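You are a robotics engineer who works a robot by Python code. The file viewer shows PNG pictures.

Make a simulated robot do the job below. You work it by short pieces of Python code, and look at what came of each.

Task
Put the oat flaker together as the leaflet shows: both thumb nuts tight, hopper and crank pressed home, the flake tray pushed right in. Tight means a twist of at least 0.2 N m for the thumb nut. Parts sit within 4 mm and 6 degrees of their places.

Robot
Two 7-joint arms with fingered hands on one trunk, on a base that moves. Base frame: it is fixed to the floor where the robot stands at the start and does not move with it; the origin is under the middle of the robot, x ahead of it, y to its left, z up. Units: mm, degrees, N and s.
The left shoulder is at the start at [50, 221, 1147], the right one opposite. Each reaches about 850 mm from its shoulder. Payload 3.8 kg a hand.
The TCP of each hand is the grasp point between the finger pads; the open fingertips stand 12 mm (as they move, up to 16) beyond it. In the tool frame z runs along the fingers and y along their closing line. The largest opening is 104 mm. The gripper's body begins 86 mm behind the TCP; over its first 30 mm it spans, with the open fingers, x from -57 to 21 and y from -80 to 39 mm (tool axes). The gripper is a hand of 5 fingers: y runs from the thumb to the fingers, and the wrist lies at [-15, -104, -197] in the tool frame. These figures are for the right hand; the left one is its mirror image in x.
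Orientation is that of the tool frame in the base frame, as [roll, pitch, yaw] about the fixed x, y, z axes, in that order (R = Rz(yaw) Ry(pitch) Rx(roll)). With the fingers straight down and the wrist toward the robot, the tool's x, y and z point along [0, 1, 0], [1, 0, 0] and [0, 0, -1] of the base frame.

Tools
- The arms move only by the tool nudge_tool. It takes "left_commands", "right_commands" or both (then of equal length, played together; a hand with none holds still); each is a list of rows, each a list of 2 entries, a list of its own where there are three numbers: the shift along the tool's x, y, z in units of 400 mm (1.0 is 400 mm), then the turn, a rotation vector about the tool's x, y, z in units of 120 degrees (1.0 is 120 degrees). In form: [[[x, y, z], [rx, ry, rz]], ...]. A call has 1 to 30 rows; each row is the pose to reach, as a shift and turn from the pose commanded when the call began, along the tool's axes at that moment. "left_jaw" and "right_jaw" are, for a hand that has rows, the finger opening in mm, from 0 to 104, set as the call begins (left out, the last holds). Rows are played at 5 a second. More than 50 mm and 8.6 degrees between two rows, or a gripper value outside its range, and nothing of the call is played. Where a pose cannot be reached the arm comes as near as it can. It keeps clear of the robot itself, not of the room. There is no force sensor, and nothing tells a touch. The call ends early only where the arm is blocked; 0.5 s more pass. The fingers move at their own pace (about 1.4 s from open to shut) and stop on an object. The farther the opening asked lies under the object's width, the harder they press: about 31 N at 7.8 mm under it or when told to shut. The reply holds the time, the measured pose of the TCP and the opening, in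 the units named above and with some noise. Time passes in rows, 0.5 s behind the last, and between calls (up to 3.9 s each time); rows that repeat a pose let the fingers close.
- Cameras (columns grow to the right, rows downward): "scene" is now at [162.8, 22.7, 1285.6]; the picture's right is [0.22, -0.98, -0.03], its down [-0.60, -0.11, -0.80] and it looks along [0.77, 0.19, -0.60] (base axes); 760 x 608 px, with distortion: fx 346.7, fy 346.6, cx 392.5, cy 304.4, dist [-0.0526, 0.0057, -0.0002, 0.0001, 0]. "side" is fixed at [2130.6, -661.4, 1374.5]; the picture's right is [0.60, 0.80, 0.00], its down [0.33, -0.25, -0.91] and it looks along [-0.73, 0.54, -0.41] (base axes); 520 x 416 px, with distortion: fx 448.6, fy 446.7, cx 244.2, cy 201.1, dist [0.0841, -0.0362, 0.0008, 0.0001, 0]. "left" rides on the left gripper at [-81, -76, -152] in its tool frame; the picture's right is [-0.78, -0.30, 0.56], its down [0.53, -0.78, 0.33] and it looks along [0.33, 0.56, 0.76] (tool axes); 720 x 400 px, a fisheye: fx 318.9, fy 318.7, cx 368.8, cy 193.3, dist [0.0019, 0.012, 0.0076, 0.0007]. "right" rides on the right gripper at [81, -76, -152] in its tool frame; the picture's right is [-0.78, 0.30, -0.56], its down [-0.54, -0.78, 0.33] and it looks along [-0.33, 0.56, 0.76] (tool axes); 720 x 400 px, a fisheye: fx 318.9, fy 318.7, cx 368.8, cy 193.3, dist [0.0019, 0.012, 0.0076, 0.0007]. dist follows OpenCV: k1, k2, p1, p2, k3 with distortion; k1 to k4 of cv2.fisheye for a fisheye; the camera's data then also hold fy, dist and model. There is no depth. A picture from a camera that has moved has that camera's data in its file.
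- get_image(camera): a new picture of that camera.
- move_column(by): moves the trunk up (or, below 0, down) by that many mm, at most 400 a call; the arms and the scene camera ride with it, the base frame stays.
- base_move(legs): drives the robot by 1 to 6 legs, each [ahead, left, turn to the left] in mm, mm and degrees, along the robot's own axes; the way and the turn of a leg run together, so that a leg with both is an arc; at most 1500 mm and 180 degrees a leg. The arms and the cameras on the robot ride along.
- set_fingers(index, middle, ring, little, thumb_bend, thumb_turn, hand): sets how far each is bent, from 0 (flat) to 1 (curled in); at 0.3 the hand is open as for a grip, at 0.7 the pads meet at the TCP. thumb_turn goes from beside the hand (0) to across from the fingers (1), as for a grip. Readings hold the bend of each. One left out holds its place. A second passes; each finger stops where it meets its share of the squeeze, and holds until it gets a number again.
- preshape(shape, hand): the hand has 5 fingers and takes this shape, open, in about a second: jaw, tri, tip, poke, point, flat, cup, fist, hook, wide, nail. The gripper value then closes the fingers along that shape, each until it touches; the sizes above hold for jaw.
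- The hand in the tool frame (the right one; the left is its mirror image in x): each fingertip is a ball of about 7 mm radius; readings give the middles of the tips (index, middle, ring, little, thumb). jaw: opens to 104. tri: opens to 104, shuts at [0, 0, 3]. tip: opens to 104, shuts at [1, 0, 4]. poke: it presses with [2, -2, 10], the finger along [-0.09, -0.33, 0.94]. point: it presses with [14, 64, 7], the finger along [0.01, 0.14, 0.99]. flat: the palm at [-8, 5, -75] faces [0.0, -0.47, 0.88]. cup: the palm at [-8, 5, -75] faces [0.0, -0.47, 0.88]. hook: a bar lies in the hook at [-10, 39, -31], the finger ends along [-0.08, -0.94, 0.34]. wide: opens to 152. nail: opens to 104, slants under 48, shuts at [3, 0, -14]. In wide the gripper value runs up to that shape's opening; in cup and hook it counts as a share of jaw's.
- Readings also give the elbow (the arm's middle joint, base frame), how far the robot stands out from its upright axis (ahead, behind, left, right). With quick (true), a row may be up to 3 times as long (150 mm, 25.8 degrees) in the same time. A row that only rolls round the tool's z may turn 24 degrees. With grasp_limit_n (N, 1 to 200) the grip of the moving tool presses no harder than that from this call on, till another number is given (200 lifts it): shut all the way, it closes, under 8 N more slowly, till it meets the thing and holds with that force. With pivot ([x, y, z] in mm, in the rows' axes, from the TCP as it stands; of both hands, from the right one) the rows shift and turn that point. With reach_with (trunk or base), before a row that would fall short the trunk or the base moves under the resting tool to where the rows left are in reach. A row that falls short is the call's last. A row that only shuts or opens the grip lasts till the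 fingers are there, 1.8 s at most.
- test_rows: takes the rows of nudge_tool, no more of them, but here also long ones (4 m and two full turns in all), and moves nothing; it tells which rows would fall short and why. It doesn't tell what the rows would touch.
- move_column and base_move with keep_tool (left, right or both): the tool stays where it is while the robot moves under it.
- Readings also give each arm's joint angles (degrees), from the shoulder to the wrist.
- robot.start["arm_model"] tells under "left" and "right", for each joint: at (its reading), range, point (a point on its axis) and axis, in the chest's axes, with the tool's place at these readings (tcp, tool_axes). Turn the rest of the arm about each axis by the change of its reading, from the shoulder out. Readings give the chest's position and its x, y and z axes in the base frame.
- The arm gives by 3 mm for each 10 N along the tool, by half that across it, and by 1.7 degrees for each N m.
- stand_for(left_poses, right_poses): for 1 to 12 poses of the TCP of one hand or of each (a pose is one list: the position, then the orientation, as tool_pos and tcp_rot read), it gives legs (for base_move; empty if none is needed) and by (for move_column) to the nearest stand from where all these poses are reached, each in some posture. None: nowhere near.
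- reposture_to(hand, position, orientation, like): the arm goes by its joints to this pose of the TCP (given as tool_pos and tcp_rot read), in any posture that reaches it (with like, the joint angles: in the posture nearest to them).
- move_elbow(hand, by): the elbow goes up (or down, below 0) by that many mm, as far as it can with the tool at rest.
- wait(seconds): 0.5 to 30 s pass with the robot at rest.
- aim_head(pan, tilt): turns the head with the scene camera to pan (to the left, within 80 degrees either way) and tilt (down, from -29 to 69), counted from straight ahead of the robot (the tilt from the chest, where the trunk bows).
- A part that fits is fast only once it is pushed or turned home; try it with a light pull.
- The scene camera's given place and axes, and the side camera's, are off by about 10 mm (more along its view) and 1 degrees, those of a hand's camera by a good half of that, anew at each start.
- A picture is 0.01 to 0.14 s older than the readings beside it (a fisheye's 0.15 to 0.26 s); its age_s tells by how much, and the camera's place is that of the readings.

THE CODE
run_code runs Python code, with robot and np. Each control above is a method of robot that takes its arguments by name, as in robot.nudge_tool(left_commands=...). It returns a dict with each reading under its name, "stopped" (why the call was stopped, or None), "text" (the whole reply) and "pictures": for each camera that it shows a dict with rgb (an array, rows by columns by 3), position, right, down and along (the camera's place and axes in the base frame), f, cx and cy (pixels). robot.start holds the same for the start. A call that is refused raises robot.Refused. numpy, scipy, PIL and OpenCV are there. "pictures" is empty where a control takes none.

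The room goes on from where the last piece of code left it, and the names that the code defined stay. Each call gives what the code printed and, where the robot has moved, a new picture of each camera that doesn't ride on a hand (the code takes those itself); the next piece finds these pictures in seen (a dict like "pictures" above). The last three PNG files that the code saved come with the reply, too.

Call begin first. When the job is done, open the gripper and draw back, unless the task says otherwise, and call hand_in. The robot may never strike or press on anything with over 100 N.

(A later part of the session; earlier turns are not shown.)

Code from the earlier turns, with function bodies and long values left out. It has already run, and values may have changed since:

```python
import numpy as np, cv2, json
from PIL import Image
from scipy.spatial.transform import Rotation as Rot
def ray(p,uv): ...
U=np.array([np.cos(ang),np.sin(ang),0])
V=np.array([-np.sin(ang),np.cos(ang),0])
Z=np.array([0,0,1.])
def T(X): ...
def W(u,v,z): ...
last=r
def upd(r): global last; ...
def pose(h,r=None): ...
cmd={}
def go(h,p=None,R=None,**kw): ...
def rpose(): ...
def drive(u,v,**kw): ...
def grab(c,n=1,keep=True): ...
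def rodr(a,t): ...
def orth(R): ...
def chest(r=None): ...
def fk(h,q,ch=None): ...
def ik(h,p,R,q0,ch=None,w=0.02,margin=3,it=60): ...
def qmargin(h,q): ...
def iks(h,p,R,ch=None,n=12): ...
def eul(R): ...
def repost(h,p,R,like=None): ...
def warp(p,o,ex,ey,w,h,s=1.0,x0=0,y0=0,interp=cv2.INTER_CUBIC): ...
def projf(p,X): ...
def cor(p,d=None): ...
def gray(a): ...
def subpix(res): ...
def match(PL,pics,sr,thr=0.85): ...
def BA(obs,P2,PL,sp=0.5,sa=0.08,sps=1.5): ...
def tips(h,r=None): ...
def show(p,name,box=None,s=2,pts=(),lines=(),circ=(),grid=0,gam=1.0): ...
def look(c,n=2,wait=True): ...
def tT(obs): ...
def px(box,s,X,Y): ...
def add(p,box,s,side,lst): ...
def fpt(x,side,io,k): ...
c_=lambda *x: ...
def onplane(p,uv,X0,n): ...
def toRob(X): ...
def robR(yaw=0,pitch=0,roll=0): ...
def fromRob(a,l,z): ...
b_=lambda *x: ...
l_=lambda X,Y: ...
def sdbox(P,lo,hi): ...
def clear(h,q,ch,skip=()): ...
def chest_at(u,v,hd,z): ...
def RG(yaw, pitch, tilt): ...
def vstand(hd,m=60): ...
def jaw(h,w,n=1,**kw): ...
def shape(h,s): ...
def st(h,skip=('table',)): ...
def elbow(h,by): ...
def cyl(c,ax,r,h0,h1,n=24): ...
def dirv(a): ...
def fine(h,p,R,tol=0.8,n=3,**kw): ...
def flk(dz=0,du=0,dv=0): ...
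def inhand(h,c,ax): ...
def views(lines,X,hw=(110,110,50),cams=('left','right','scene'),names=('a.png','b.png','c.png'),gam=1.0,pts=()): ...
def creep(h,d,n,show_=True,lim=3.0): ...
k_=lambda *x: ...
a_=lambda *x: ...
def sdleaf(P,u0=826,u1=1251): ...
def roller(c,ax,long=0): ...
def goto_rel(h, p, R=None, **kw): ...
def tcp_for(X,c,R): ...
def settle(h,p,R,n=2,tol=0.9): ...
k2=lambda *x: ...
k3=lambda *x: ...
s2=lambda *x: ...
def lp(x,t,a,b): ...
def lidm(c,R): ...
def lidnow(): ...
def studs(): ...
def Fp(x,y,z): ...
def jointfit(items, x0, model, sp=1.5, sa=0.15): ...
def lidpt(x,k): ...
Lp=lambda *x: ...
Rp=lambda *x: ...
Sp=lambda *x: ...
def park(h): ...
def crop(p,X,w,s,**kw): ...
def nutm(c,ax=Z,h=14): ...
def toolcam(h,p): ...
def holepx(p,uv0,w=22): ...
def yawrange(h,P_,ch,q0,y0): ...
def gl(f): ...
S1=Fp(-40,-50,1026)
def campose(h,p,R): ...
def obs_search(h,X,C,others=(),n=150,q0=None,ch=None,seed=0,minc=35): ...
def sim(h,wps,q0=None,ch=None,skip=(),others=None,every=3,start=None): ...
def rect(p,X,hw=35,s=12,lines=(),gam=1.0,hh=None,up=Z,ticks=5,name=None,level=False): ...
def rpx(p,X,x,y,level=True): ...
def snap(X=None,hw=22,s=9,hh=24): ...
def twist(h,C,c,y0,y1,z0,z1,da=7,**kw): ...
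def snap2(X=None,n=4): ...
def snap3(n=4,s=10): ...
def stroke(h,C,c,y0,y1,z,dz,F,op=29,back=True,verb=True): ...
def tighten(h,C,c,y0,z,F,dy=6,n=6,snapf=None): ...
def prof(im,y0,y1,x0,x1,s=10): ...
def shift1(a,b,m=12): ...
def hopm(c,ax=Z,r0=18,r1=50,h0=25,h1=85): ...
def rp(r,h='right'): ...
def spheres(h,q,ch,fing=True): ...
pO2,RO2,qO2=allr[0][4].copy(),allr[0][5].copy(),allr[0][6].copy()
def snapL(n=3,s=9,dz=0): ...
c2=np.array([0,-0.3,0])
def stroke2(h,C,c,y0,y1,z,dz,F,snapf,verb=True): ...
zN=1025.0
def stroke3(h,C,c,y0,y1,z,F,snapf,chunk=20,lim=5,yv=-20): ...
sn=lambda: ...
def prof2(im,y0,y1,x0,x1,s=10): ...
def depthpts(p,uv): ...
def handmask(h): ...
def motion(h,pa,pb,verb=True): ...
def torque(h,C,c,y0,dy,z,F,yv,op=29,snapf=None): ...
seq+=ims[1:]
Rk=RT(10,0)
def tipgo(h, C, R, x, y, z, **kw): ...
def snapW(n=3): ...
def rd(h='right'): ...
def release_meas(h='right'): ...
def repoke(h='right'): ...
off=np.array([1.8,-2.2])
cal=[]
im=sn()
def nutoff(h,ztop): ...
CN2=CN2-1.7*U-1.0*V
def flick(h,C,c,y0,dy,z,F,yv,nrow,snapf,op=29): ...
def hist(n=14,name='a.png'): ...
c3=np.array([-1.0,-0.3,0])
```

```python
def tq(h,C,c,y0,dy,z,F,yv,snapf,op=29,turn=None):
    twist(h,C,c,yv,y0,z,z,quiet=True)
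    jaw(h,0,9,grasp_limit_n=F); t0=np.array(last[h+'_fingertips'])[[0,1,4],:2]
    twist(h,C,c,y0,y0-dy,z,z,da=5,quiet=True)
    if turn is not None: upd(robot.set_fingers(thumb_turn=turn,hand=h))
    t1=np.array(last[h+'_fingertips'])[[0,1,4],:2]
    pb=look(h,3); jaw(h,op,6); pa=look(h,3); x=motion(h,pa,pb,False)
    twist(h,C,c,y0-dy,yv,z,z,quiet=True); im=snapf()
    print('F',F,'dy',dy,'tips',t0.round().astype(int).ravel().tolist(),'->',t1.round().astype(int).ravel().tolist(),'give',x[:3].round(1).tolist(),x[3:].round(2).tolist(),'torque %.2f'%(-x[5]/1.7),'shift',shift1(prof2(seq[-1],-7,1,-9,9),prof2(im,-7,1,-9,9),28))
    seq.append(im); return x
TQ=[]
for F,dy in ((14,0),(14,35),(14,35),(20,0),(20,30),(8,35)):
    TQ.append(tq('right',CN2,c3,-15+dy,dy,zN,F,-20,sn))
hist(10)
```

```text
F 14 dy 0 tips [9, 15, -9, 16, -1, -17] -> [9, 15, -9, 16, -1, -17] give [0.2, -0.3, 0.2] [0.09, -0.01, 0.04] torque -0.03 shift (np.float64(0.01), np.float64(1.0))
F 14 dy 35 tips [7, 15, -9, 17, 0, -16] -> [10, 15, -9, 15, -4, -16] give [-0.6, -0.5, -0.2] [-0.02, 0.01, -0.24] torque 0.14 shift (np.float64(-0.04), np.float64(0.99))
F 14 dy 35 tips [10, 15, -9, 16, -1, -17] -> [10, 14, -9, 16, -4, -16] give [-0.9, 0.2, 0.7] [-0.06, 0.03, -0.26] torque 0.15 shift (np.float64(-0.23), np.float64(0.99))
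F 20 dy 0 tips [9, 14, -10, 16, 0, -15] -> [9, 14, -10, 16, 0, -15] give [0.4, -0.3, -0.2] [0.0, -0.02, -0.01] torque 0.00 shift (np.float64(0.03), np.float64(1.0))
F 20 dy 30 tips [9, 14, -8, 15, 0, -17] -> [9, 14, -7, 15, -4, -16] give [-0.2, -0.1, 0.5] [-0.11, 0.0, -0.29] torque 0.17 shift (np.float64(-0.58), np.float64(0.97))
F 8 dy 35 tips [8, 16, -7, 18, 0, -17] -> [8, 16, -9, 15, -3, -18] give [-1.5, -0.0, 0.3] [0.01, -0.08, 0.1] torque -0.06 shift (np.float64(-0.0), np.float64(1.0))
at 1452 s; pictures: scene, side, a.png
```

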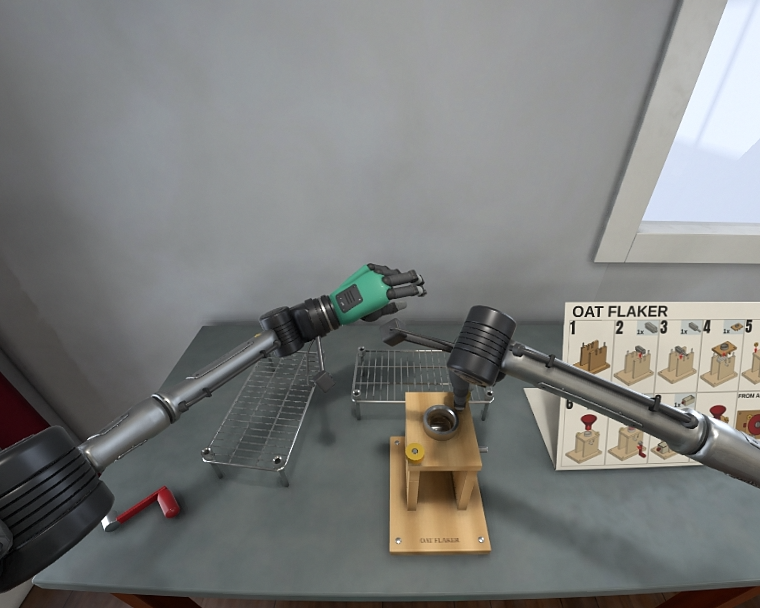

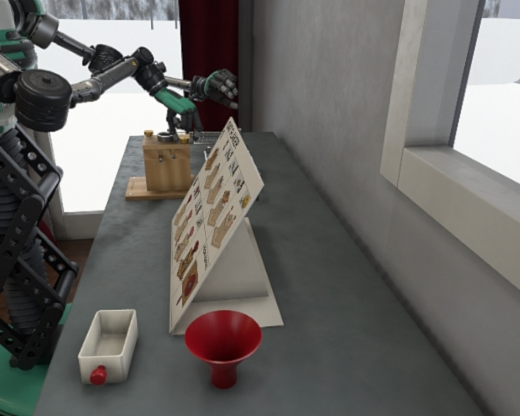

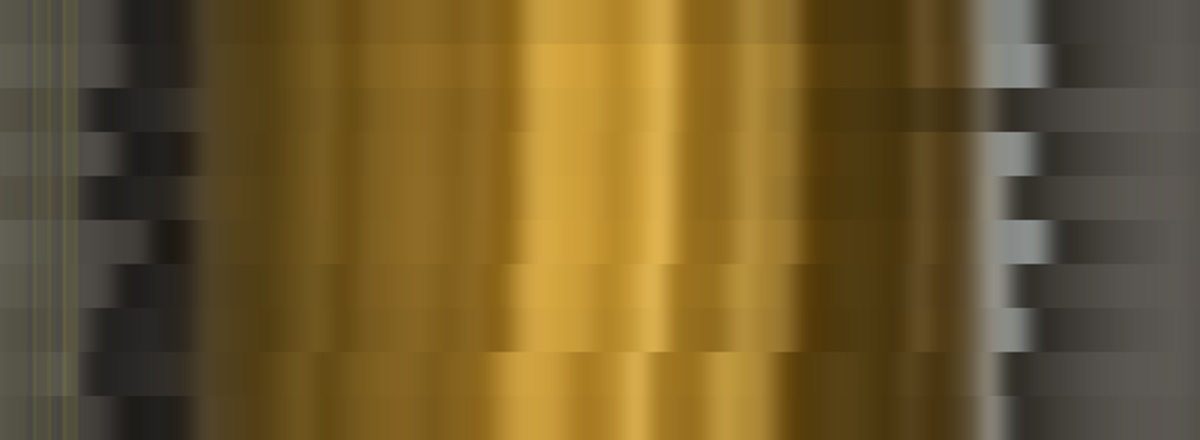

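```python
twist('right',CN2,c3,-20,10,zN,zN,quiet=True); twist('right',CN2,c3,10,10,1055,1055,step=10,quiet=True)
print(last['right_fingertips'][4],last['right_bend'])
for tb,tt in ((0.59,0.95),(0.59,0.9),(0.59,0.8),(0.65,0.8),(0.65,0.9),(0.65,1.0)):
    upd(robot.set_fingers(thumb_bend=tb,thumb_turn=tt,hand='right')); print(tb,tt,last['right_fingertips'][4],last['right_bend'])
for s_ in ('tip','jaw','nail'):
    upd(robot.preshape(shape=s_,hand='right')); jaw('right',24,8); print(s_,last['right_opening'],last['right_fingertips'],last['right_bend'])
upd(robot.preshape(shape='tri',hand='right')); jaw('right',29,8); print(last['right_fingertips'])
```

```text
[-0.2, -21.8, 2.9] [0.59, 0.59, 0.95, 0.96, 0.58, 1.0]
0.59 0.95 [6.0, -22.6, 3.2] [0.59, 0.59, 0.95, 0.96, 0.58, 0.98]
0.59 0.9 [12.4, -24.0, 2.4] [0.59, 0.59, 0.95, 0.96, 0.58, 0.94]
0.59 0.8 [15.7, -24.2, 2.7] [0.59, 0.59, 0.95, 0.96, 0.59, 0.92]
0.65 0.8 [20.0, -16.3, 2.8] [0.59, 0.59, 0.95, 0.96, 0.65, 0.9]
0.65 0.9 [12.8, -16.9, 3.0] [0.59, 0.59, 0.95, 0.96, 0.62, 0.94]
0.65 1.0 [-0.2, -15.3, 2.9] [0.59, 0.59, 0.95, 0.96, 0.64, 1.0]
tip 19.1 [[-0.6, 18.5, 4.2], [-9.2, -4.7, -46.6], [-25.0, -7.3, -56.3], [-36.6, -8.8, -61.9], [-0.6, -20.7, 3.2]] [0.6, 0.93, 0.95, 0.97, 0.62, 1.0]
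jaw 22.9 [[5.4, 19.1, 3.1], [-11.8, 19.0, 3.7], [-26.5, 20.4, -0.5], [-43.0, 22.2, -11.9], [0.4, -20.5, 3.3]] [0.61, 0.61, 0.61, 0.61, 0.61, 1.0]
nail 23.2 [[2.9, 18.9, -14.7], [-9.5, -3.9, -48.3], [-25.1, -6.6, -55.3], [-37.5, -9.3, -62.1], [3.1, -20.0, -15.2]] [0.72, 0.93, 0.95, 0.96, 0.5, 1.0]
[[8.9, 22.4, 4.6], [-8.9, 21.5, 4.1], [-25.2, -7.4, -55.4], [-37.5, -9.3, -62.1], [0.4, -21.3, 3.0]]
at 1477 s; pictures: scene, side
```

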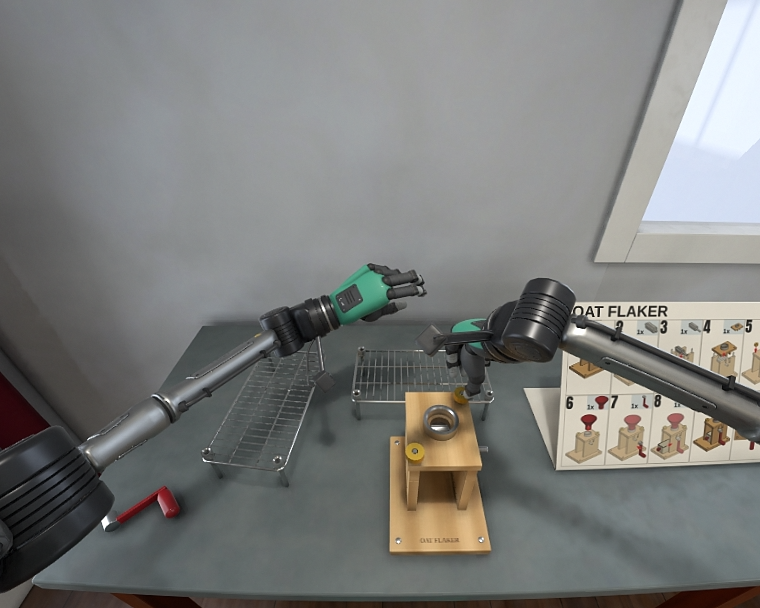

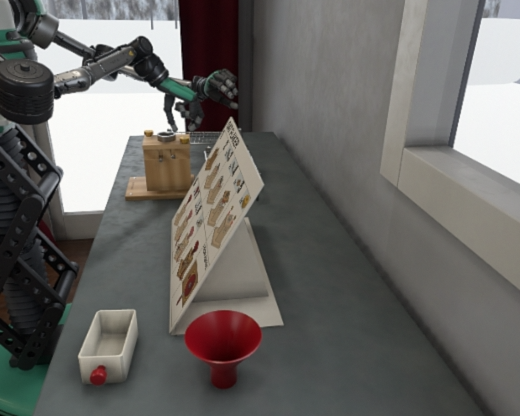

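```python
twist('right',CN2,c3,10,10,zN,zN,step=8,quiet=True); print(nutoff('right',-1.3))
def tq2(h,C,c,y0,plan,z,F,yv,snapf,op=29):
    twist(h,C,c,yv,y0,z,z,quiet=True)
    jaw(h,0,9,grasp_limit_n=F); tt=lambda:np.array(last[h+'_fingertips'])[[0,1,4],:2].round().astype(int).ravel().tolist()
    log=[tt()]; y=y0
    for a in plan:
        if a>1: twist(h,C,c,y,y-a,z,z,da=5,quiet=True); y-=a
        else: upd(robot.set_fingers(thumb_turn=a,hand=h))
        log.append(tt())
        if abs(log[-1][4])>7 or last['stopped']: break
    pb=look(h,3); jaw(h,op,6); pa=look(h,3); x=motion(h,pa,pb,False)
    twist(h,C,c,y,yv,z,z,quiet=True); im=snapf()
    print('F',F,plan,log,'\n   give',x[:3].round(1).tolist(),x[3:].round(2).tolist(),'torque %.2f'%(-x[5]/1.7),'corrected %.2f'%(-(x[5]+0.1*x[0])/1.7),'shift',shift1(prof2(seq[-1],-7,1,-9,9),prof2(im,-7,1,-9,9),28),last[h+'_fingertips'][4])
    seq.append(im); return x
twist('right',CN2,c3,10,-20,zN,zN,quiet=True)
TQ.append(tq2('right',CN2,c3,25,[20,0.97,20],zN,20,-20,sn))
TQ.append(tq2('right',CN2,c3,25,[20,0.97,20],zN,20,-20,sn))
hist(8)
```

```text
[-2.9 -1.4]
F 20 [20, 0.97, 20] [[8, 14, -9, 16, 0, -17], [9, 12, -9, 16, -5, -16], [10, 14, -9, 15, 3, -16], [9, 10, -9, 12, 14, 2]] 
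   give [2.9, 2.8, 0.1] [-0.1, 0.19, 0.05] torque -0.03 corrected -0.20 shift (np.float64(1.53), np.float64(0.84)) [0.9, -23.8, 3.1]
F 20 [20, 0.97, 20] [[10, 14, -10, 14, 0, -17], [9, 12, -8, 16, -2, -17], [8, 8, -10, 13, 11, 3]] 
   give [4.8, 4.2, 0.2] [-0.19, 0.21, 0.07] torque -0.04 corrected -0.33 shift (np.float64(0.11), np.float64(1.0)) [1.1, -23.1, 3.2]
at 1504 s; pictures: scene, side, a.png
```

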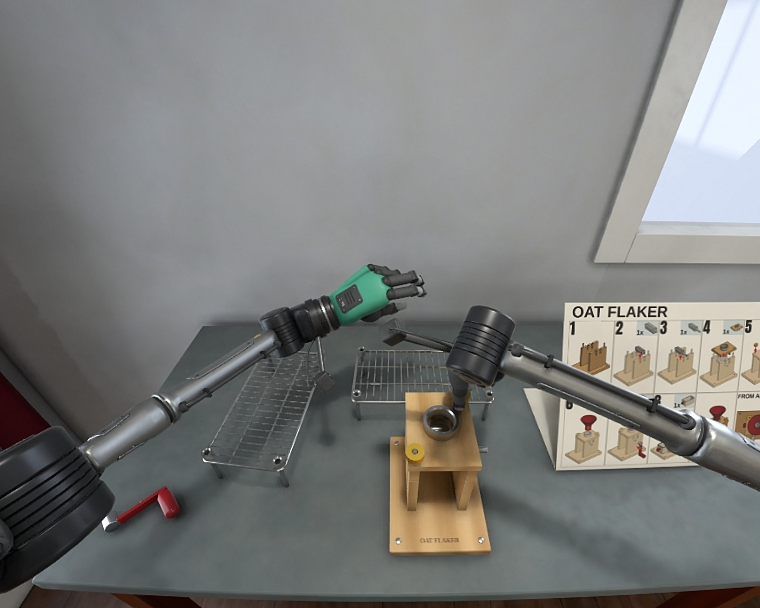

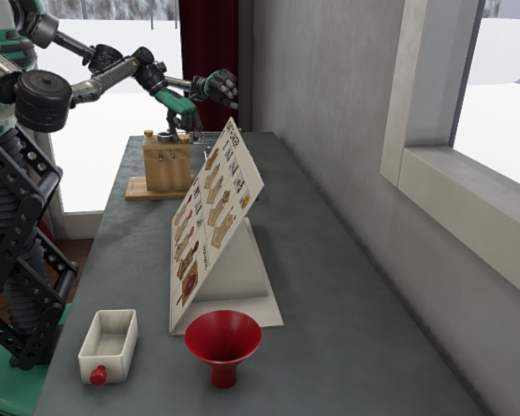

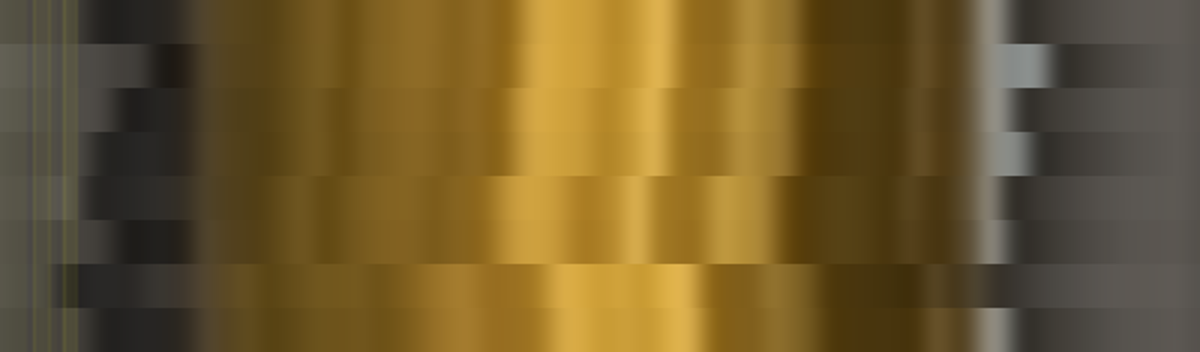

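```python
def tq3(h,C,c,y0,plan,z,F,yv,snapf,op=29):
    twist(h,C,c,yv,y0,z,z,quiet=True)
    jaw(h,0,9,grasp_limit_n=F); tt=lambda:np.array(last[h+'_fingertips'])[[0,1,4],:2].round().astype(int).ravel().tolist()
    log=[tt()]; y=y0
    for a in plan:
        if a>1: twist(h,C,c,y,y-a,z,z,da=5,quiet=True); y-=a
        else: upd(robot.set_fingers(thumb_turn=a,hand=h))
        log.append(tt()); p,R=pose(h)
        if log[-1][4]<-8 or last['stopped'] or np.linalg.norm(p-cmd[h][0])>10: break
    pb=look(h,3); jaw(h,op,6); pa=look(h,3); x=motion(h,pa,pb,False); tq3.pb=pb
    twist(h,C,c,y,yv,z,z,quiet=True); im=snapf()
    print('F',F,plan,log,'\n   give',x[:3].round(1).tolist(),x[3:].round(2).tolist(),'torque %.2f'%(-x[5]/1.7),'shift',shift1(prof2(seq[-1],-7,1,-9,9),prof2(im,-7,1,-9,9),33))
    seq.append(im); return x
TQ.append(tq3('right',CN2,c3,45,[20,0.97,35],zN,20,-20,sn)); show(tq3.pb,'b.png',(305,195,415,295),8,grid=10)
TQ.append(tq3('right',CN2,c3,15,[30],zN,25,-20,sn))
TQ.append(tq3('right',CN2,c3,15,[30],zN,25,-20,sn))
hist(8)
```

```text
F 20 [20, 0.97, 35] [[9, 14, -8, 16, 0, -16], [9, 14, -9, 17, -5, -16], [10, 15, -8, 15, 0, -16], [10, 15, -8, 15, 3, -16]] 
   give [1.7, -1.3, -0.8] [-0.08, 0.19, -0.59] torque 0.35 shift (np.float64(-0.39), np.float64(0.99))
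F 25 [30] [[9, 12, -9, 14, 1, -18], [9, 12, -7, 13, -5, -17]] 
   give [-1.5, 0.4, -0.2] [-0.08, 0.03, -0.05] torque 0.03 shift (np.float64(-0.01), np.float64(1.0))
F 25 [30] [[10, 12, -7, 15, 1, -16], [10, 12, -8, 16, -6, -14]] 
   give [1.9, -1.3, 0.3] [-0.09, 0.12, -0.31] torque 0.18 shift (np.float64(-0.09), np.float64(1.0))
at 1538 s; pictures: scene, side, b.png, a.png
```

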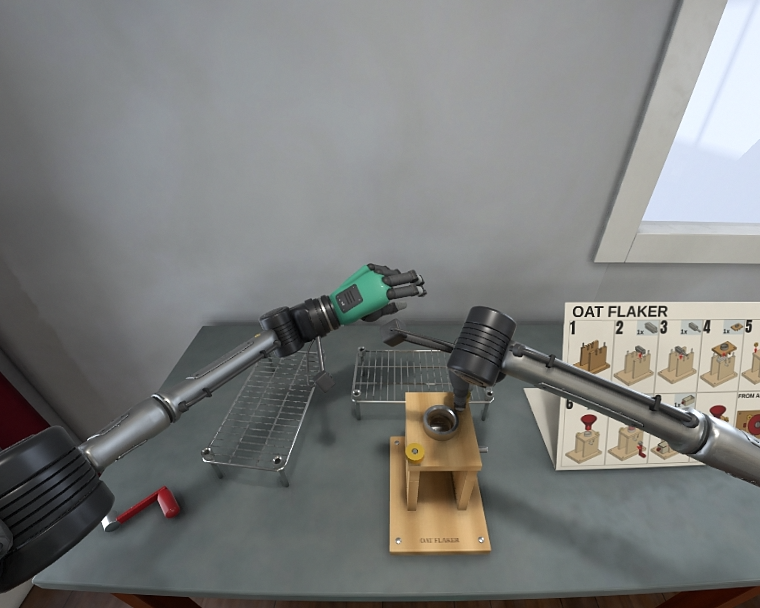

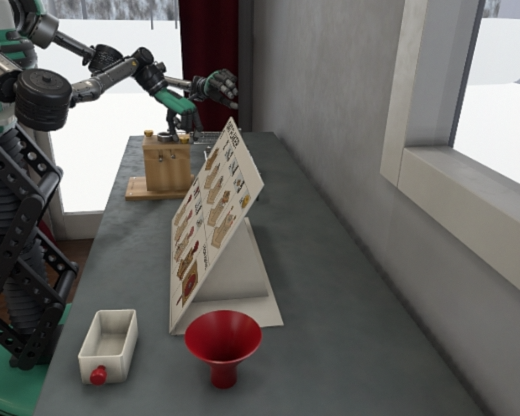

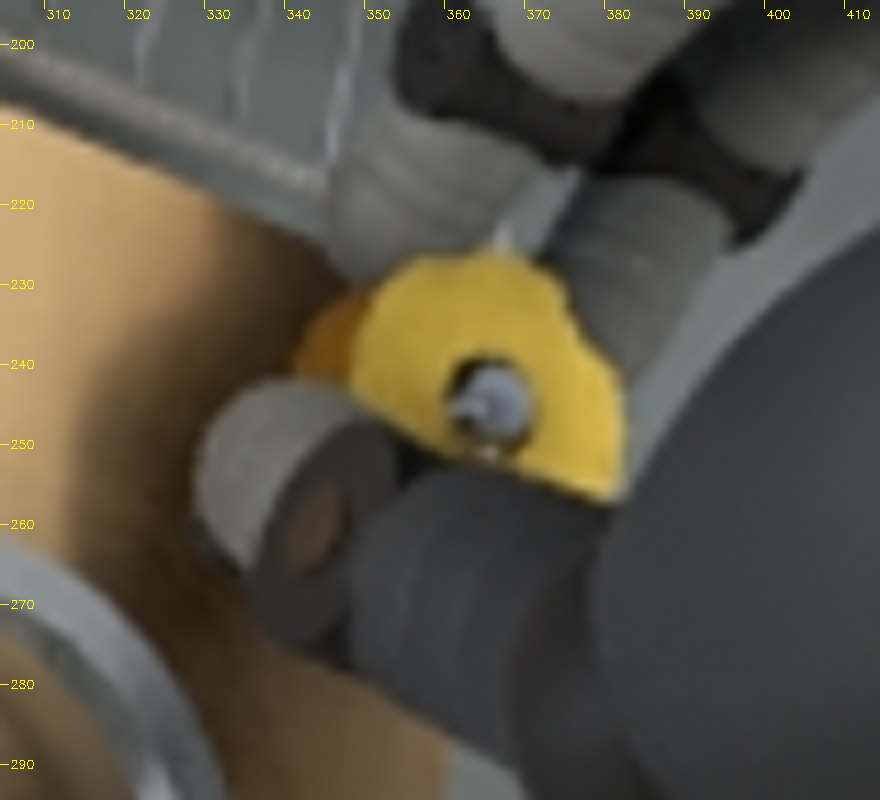

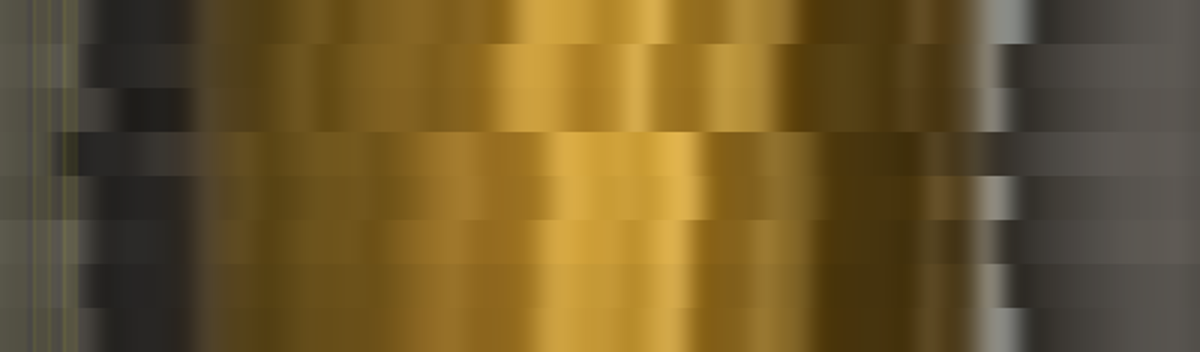

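```python
for F,tt_ in ((23,0.975),(23,0.97),(26,0.975),(26,0.975)):
    TQ.append(tq3('right',CN2,c3,40,[15,tt_,40],zN,F,-20,sn)); x=TQ[-1]; print('   corrected %.2f'%(-(x[5]+0.076*x[0]-0.03*x[1])/1.7))
hist(8)
```

```text
F 23 [15, 0.975, 40] [[9, 14, -9, 16, 0, -16], [8, 13, -10, 16, -6, -17], [9, 16, -8, 13, 1, -15], [10, 14, -10, 16, -1, -16]] 
   give [2.3, -2.0, 0.4] [-0.02, 0.1, -0.54] torque 0.32 shift (np.float64(-0.06), np.float64(0.99))
   corrected 0.18
F 23 [15, 0.97, 40] [[10, 14, -9, 15, -1, -17], [10, 14, -10, 15, -4, -15], [8, 15, -8, 14, 1, -16], [8, 15, -8, 6, -2, -15]] 
   give [-7.5, -1.0, 0.5] [-0.11, -0.2, 0.03] torque -0.02 shift (np.float64(-0.85), np.float64(0.95))
   corrected 0.30
F 26 [15, 0.975, 40] [[11, 13, -10, 15, 0, -15], [11, 11, -9, 14, -5, -15], [11, 13, -9, 14, -1, -16], [9, 8, -9, 11, 14, 5]] 
   give [2.7, 4.8, -1.4] [-0.08, 0.12, -0.07] torque 0.04 shift (np.float64(-1.4), np.float64(0.84))
   corrected 0.00
F 26 [15, 0.975, 40] [[10, 13, -9, 14, 1, -16], [10, 13, -11, 14, -4, -16], [10, 11, -8, 10, 16, 6], [7, 11, -10, 8, 14, 6]] 
   give [-1.1, 4.8, -1.5] [-0.3, 0.13, 0.15] torque -0.09 shift (np.float64(0.11), np.float64(1.0))
   corrected 0.05
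at 1590 s; pictures: scene, side, a.png
```

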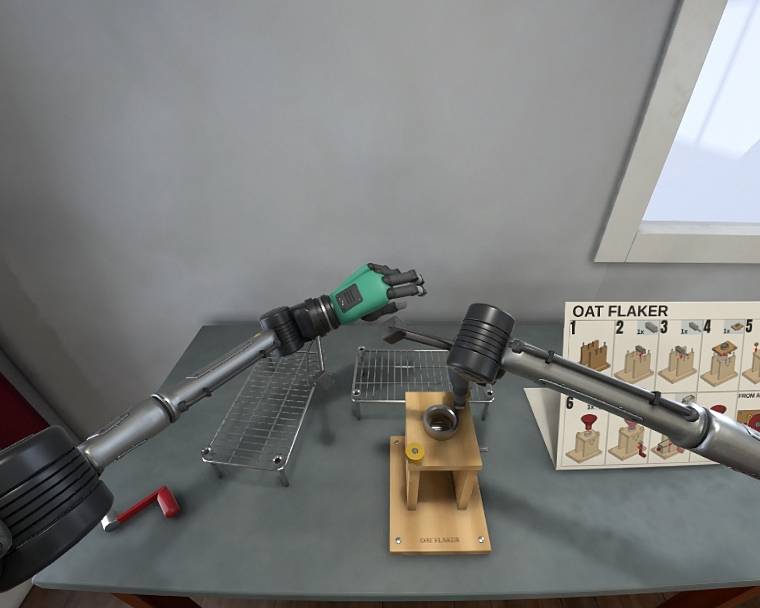

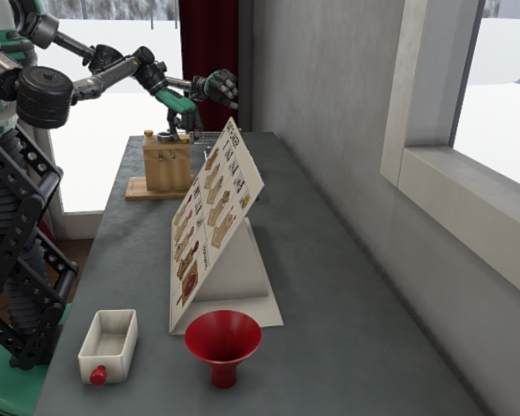

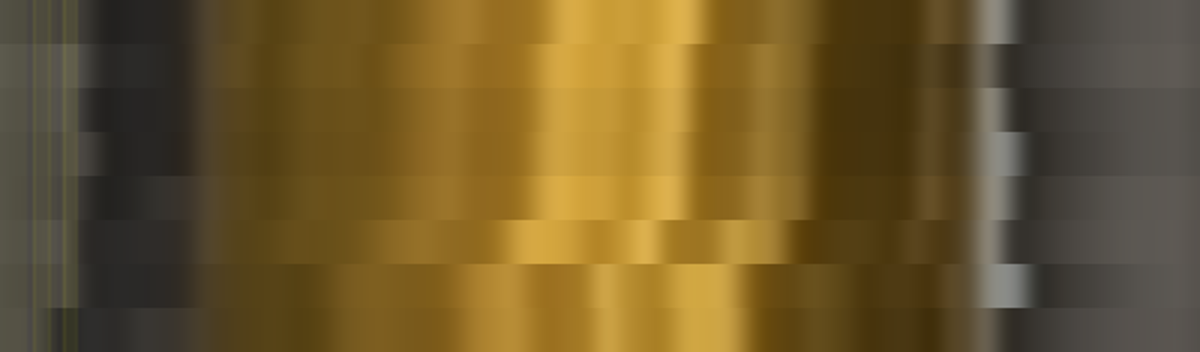

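```python
for F,tt_ in ((28,0.98),(28,0.98),(200,0.98),(200,0.98)):
    TQ.append(tq3('right',CN2,c3,30,[10,tt_,35],zN,F,-20,sn)); x=TQ[-1]; print('   corrected %.2f'%(-(x[5]+0.076*x[0]-0.03*x[1])/1.7))
hist(8)
```

```text
F 28 [10, 0.98, 35] [[11, 13, -10, 14, 0, -16], [10, 12, -10, 15, -4, -16], [10, 11, -10, 14, 0, -16], [9, 9, -10, 9, 15, 5]] 
   give [0.9, 5.4, -0.1] [-0.3, 0.11, 0.0] torque -0.00 shift (np.float64(-1.19), np.float64(0.89))
   corrected 0.05
F 28 [10, 0.98, 35] [[8, 15, -9, 14, 0, -16], [8, 15, -9, 15, -4, -15], [12, 15, -8, 15, 3, -14], [11, 16, -8, 13, -2, -14]] 
   give [-3.0, -1.7, -0.0] [-0.09, -0.04, -0.52] torque 0.31 shift (np.float64(-0.02), np.float64(1.0))
   corrected 0.41
F 200 [10, 0.98, 35] [[10, 14, -11, 15, 1, -15], [10, 12, -11, 15, -3, -15], [9, 11, -11, 8, 16, 7], [7, 10, -10, 8, 16, 7]] 
   give [-0.9, 6.3, -0.9] [-0.41, 0.12, -0.07] torque 0.04 shift (np.float64(0.04), np.float64(1.0))
   corrected 0.19
F 200 [10, 0.98, 35] [[10, 14, -8, 15, 1, -16], [10, 13, -8, 15, -2, -15], [11, 15, -8, 11, 7, -17], [9, 8, -8, 8, 17, 10]] 
   give [0.0, 6.7, -0.4] [-0.27, 0.13, 0.13] torque -0.07 shift (np.float64(0.59), np.float64(1.0))
   corrected 0.04
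at 1639 s; pictures: scene, side, a.png
```

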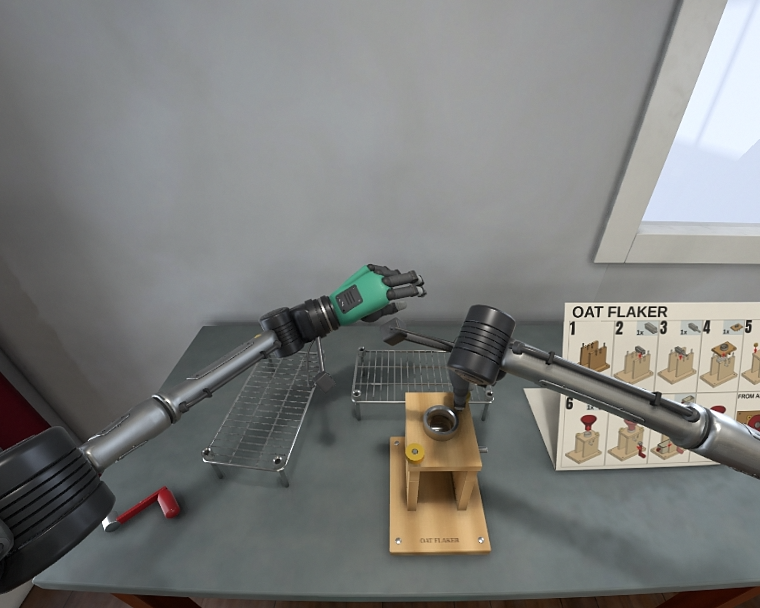

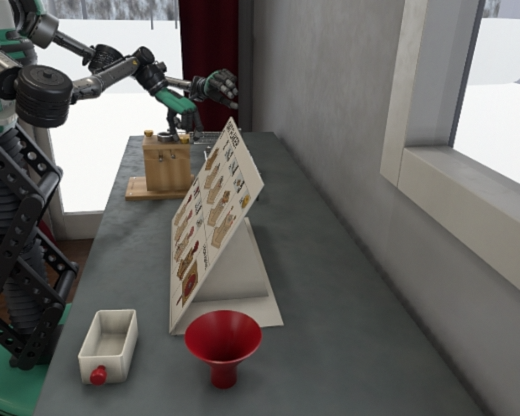

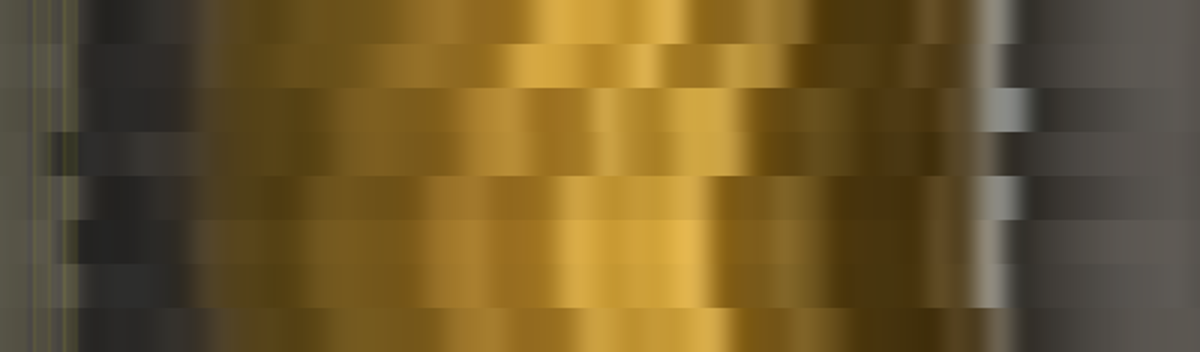

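```python
a,b=seq[-2],seq[-1]; print('stud',shift1(prof2(a,3,5,-6,6),prof2(b,3,5,-6,6)),'bg',shift1(prof2(a,7,13,-10,15),prof2(b,7,13,-10,15)))
nut2_ref=seq[-1].copy(); seq2=list(seq)
twist('right',CN2,c3,-20,10,zN,zN,quiet=True); twist('right',CN2,c3,10,10,1075,1075,step=10)
im=sn(); Image.fromarray(im).save('b.png')
x,y,hd=rpose(); b0=T([x,y,0])
r=drive(b0[0]-80,b0[1]-100); print(r['stopped'],T(pose('right')[0]),T(pose('left')[0]))
go('left',pO2-80*U-100*V,RO2,step=10); st('left',())
CN1=W(569.3,129.7,1025)
twist('right',CN1,c3,10,10,1050,1050,step=10)
pLf=look('left',4); rect(pLf,S1+Z*8,35,12,name='a.png',level=True); show(look('right',3,False),'c.png',None,2)
```

```text
stud (np.float64(0.43), np.float64(0.98)) bg (np.float64(-0.03), np.float64(0.38))
right T [ 647.6  229.6 1076. ] err [2.  1.7 1. ] aerr 0.2 open 28.8 q [60.7, 46.3, -65.3, 113.8, 43.0, -76.6, 52.6]
robot [ 460.6 -360.6] 60.9
None [ 573.1  131.5 1072.8] [ 495.9  276.6 1109.6]
left T [ 484.9  270.8 1111.1] err [-4.4 -1.4  0.8] aerr 0.3 open 34.5 q [53.8, 22.8, -60.3, 56.7, -9.6, 43.8, 36.8]
  clear (87, 'rack2', 'cam') elbow [ 153.7 -117.8 1171.6] qm 45.8
right T [ 568.3  127.9 1052.3] err [-0.9 -1.7  2.3] aerr 0.2 open 28.8 q [58.4, 45.6, -66.7, 113.0, 40.0, -74.6, 53.6]
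at 1647 s; pictures: scene, side, b.png, a.png, c.png
```

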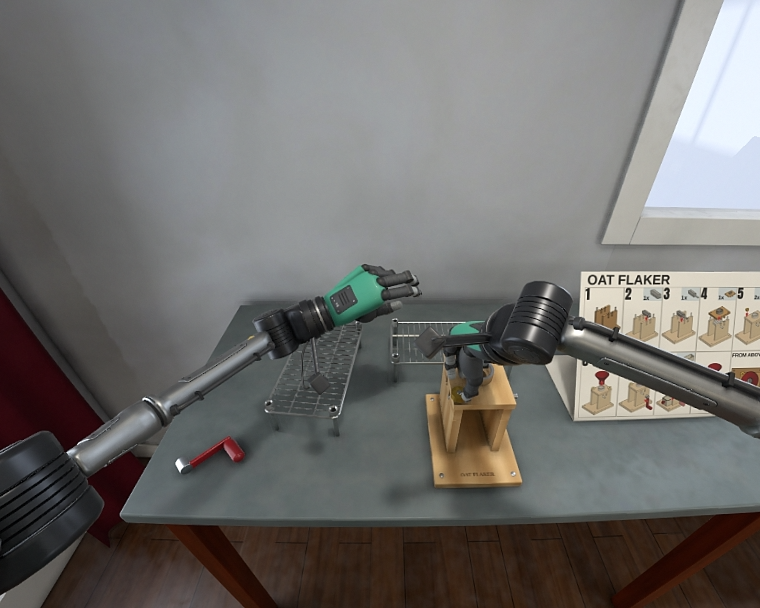

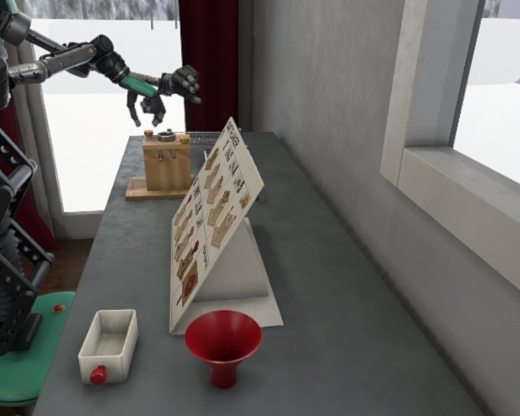

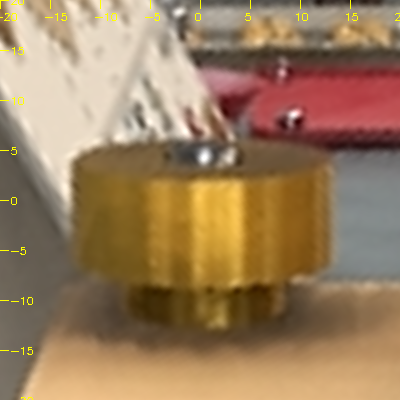

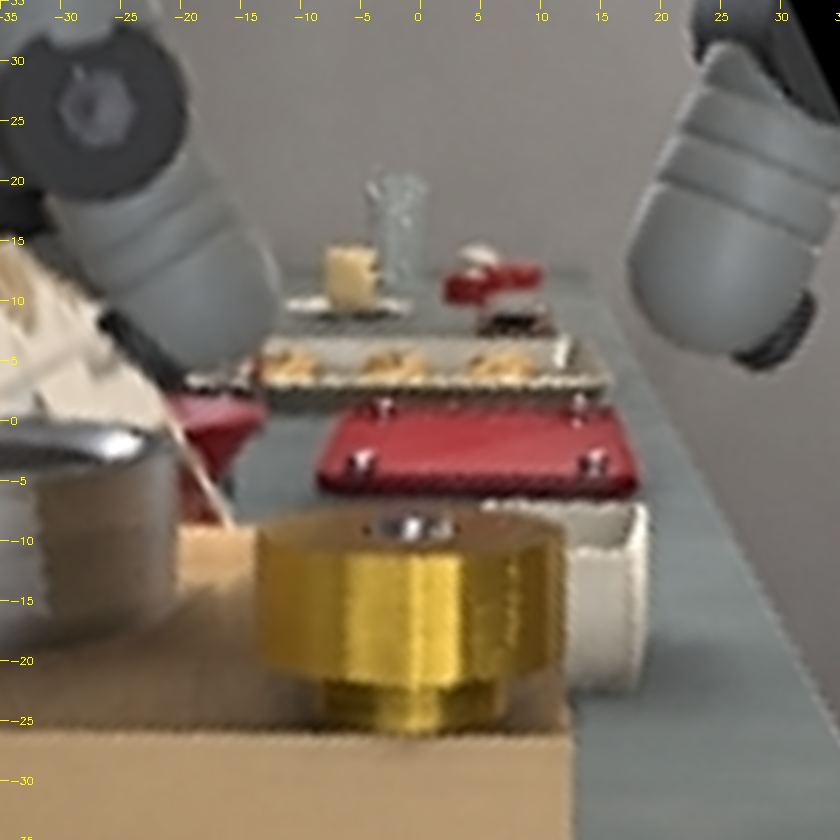

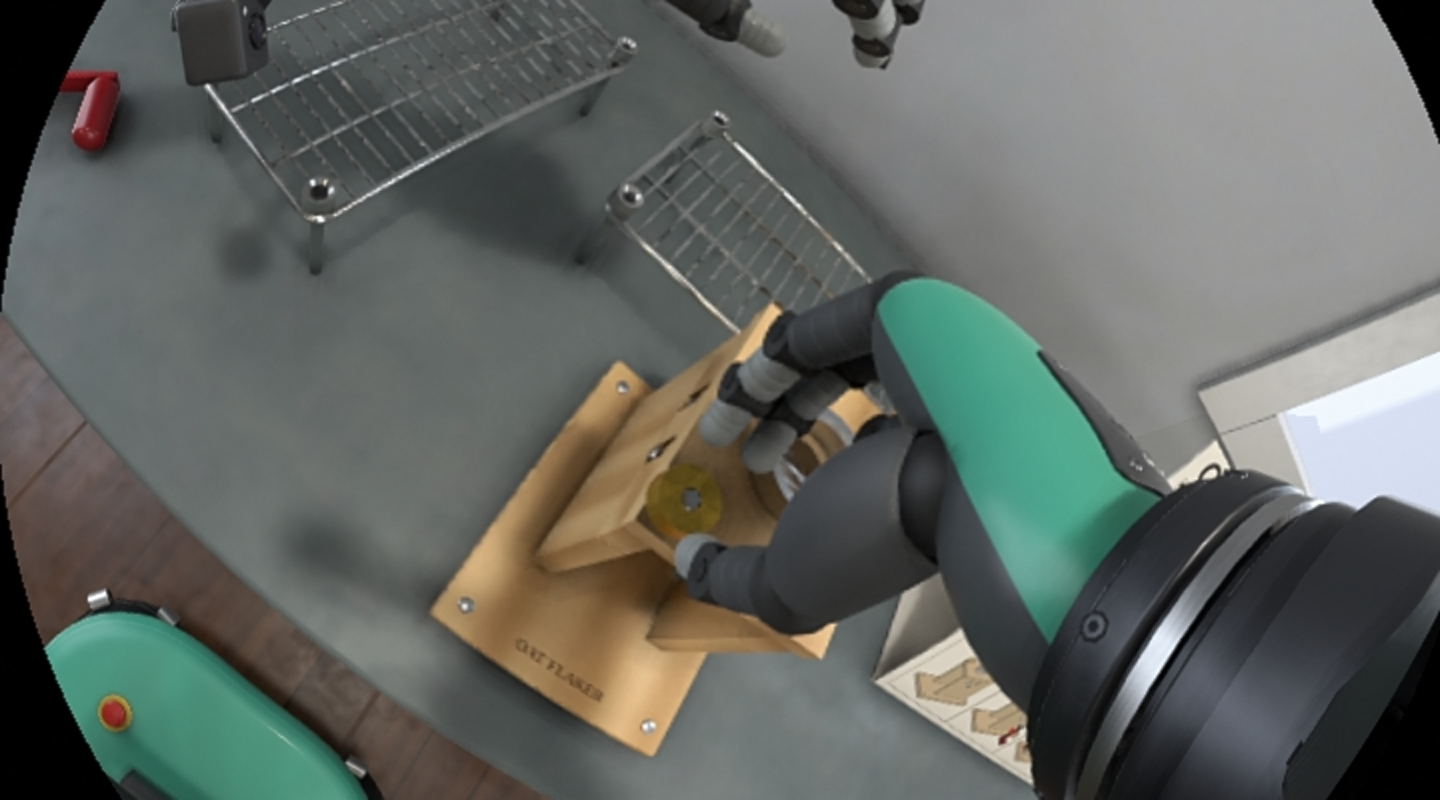

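```python
CN1=CN1+1.8*V; z1=1023.3
twist('right',CN1,c3,10,10,1035,1035,step=5,quiet=True); twist('right',CN1,c3,10,10,z1,z1,step=4)
os_=[]
for y in (30,10,-15):
    twist('right',CN1,c3,y,y,z1,z1,quiet=True); o=nutoff('right',-1.3); R=cmd['right'][1]
    d=None if o is None else T(cmd['right'][0]+R@np.r_[o,0])-T(CN1); print(y,o,d,T(pose('right')[0])[2]); 
    if o is not None: os_.append(d[:2])
show(nutoff.p,'b.png',(315,205,400,285),8,grid=10)
def sn1():
    p=dict(pLf); p['rgb']=look('left',4)['rgb']; return rect(p,S1+0.7*V-5*Z,20,10,hh=20,level=True)
Image.fromarray(sn1()).save('a.png')
```

```text
right T [ 566.7  127.1 1026.1] err [-3.6 -3.2  2.8] aerr 0.2 open 28.8 q [56.0, 45.0, -68.0, 111.4, 37.1, -71.9, 54.2]
30 [-0.2 -0.3] [-0.7 -0.4 -1.7] 1025.8
10 [0.1 0.2] [-1.2  0.3 -1.7] 1026.1
-15 [0.4 0.6] [-1.1  1.2 -1.7] 1027.3
at 1654 s; pictures: scene, side, b.png, a.png
```

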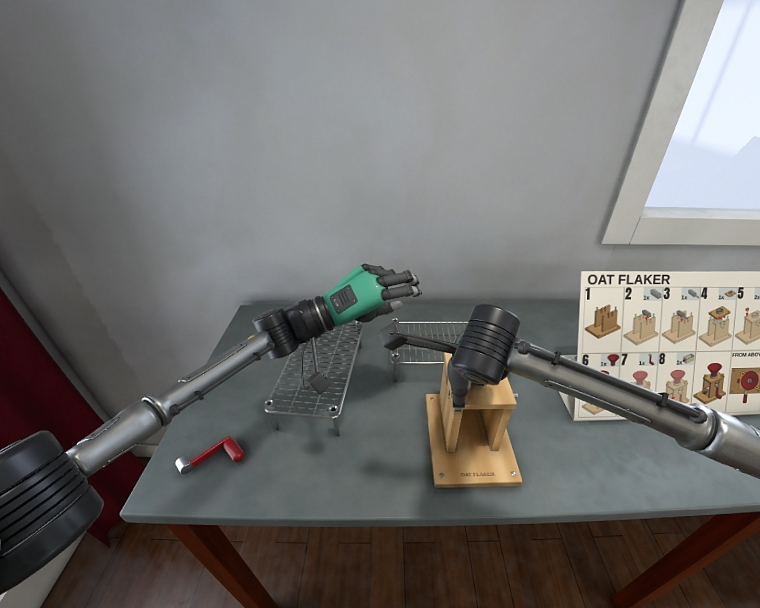

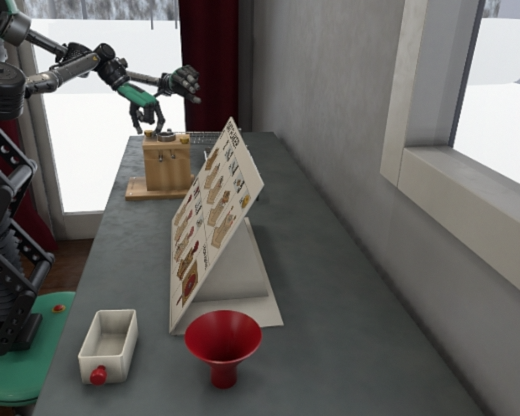

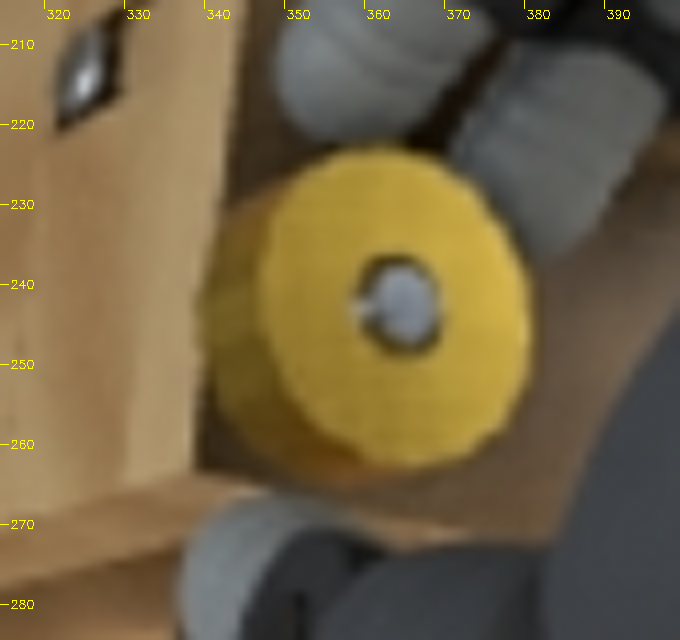

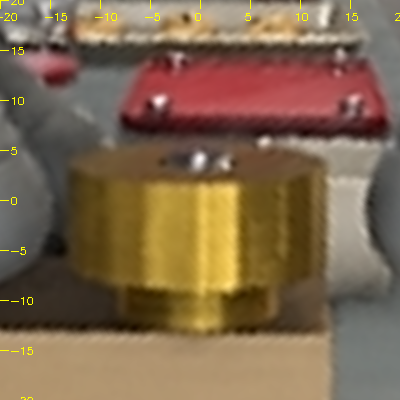

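```python
CN1=CN1-0.5*U+0.8*V; z1=1022.0
twist('right',CN1,c3,-15,-15,z1,z1,quiet=True)
seq=[sn1()]
def cor_(x): print('   corrected %.2f'%(-(x[5]+0.076*x[0]-0.03*x[1])/1.7))
cor_(tq3('right',CN1,c3,20,[35],z1,14,-15,sn1))
for F,tt_ in ((17,0.975),(20,0.975),(23,0.975)):
    cor_(tq3('right',CN1,c3,40,[15,tt_,40],z1,F,-15,sn1))
hist(8)
```

```text
F 14 [35] [[9, 14, -9, 15, 0, -19], [9, 13, -10, 14, -5, -18]] 
   give [-2.8, 1.7, 1.5] [0.03, -0.02, -0.11] torque 0.06 shift (np.float64(-0.04), np.float64(0.99))
   corrected 0.22
F 17 [15, 0.975, 40] [[9, 14, -9, 15, 0, -18], [10, 13, -9, 16, -2, -18], [9, 12, -8, 15, 5, -16], [8, 7, -9, 16, 10, -10]] 
   give [5.9, 1.9, -0.1] [-0.18, 0.41, -0.22] torque 0.13 shift (np.float64(0.52), np.float64(0.97))
   corrected -0.10
F 20 [15, 0.975, 40] [[9, 14, -8, 14, 0, -17], [10, 12, -8, 16, -1, -17], [8, 8, -9, 13, 13, 0], [8, 5, -9, 16, 9, -4]] 
   give [6.9, 1.8, 1.2] [0.03, 0.51, -0.34] torque 0.20 shift (np.float64(-0.33), np.float64(0.98))
   corrected -0.07
F 23 [15, 0.975, 40] [[9, 13, -9, 14, 1, -17], [9, 11, -10, 15, -3, -18], [9, 8, -10, 12, 12, 3], [8, 7, -8, 14, 10, 1]] 
   give [6.6, 2.2, 0.8] [0.15, 0.42, -0.26] torque 0.15 shift (np.float64(-0.09), np.float64(1.0))
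   corrected -0.10
at 1703 s; pictures: scene, side, a.png
```

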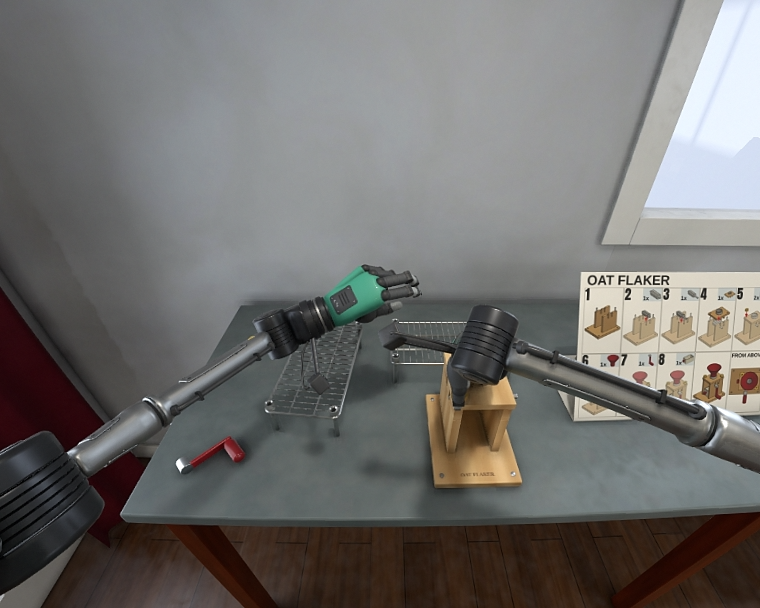

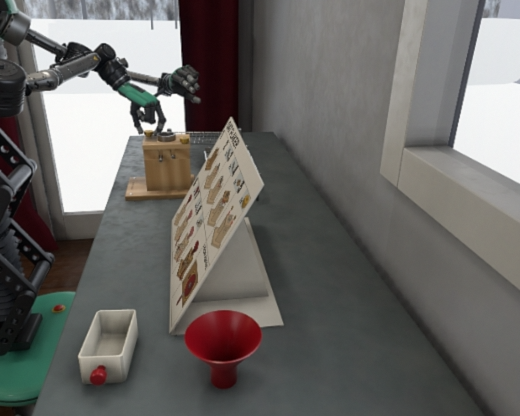

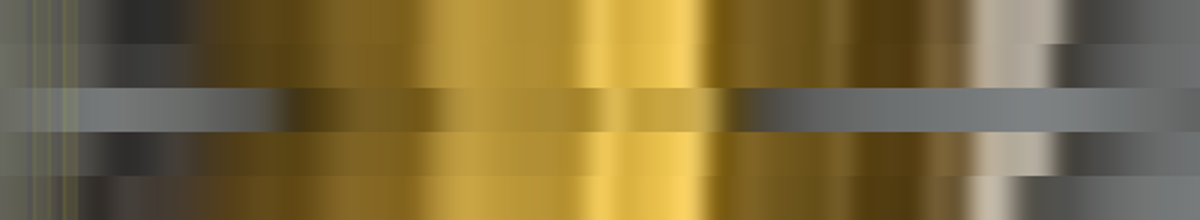

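```python
Image.fromarray(np.hstack(seq[1:5])).save('a.png'); print(last['right_opening'],last['right_fingertips'])
for y in (-15,10,35):
    twist('right',CN1,c3,y,y,z1,z1,quiet=True); o=nutoff('right',-1.3); print(y,o,T(pose('right')[0]))
twist('right',CN1,c3,35,-15,z1,z1,quiet=True)
```

```text
29.2 [[7.7, 20.6, 3.9], [-8.6, 20.8, 3.8], [-25.2, -7.2, -55.8], [-35.8, -8.1, -62.2], [0.0, -23.4, 4.1]]
-15 [-0.6 -2.4] [ 567.2  129.9 1027.5]
10 [-0.9 -1.4] [ 567.2  129.  1025.3]
35 [-1.1 -1.3] [ 566.7  130.2 1025.6]
at 1709 s; pictures: scene, side, a.png
```

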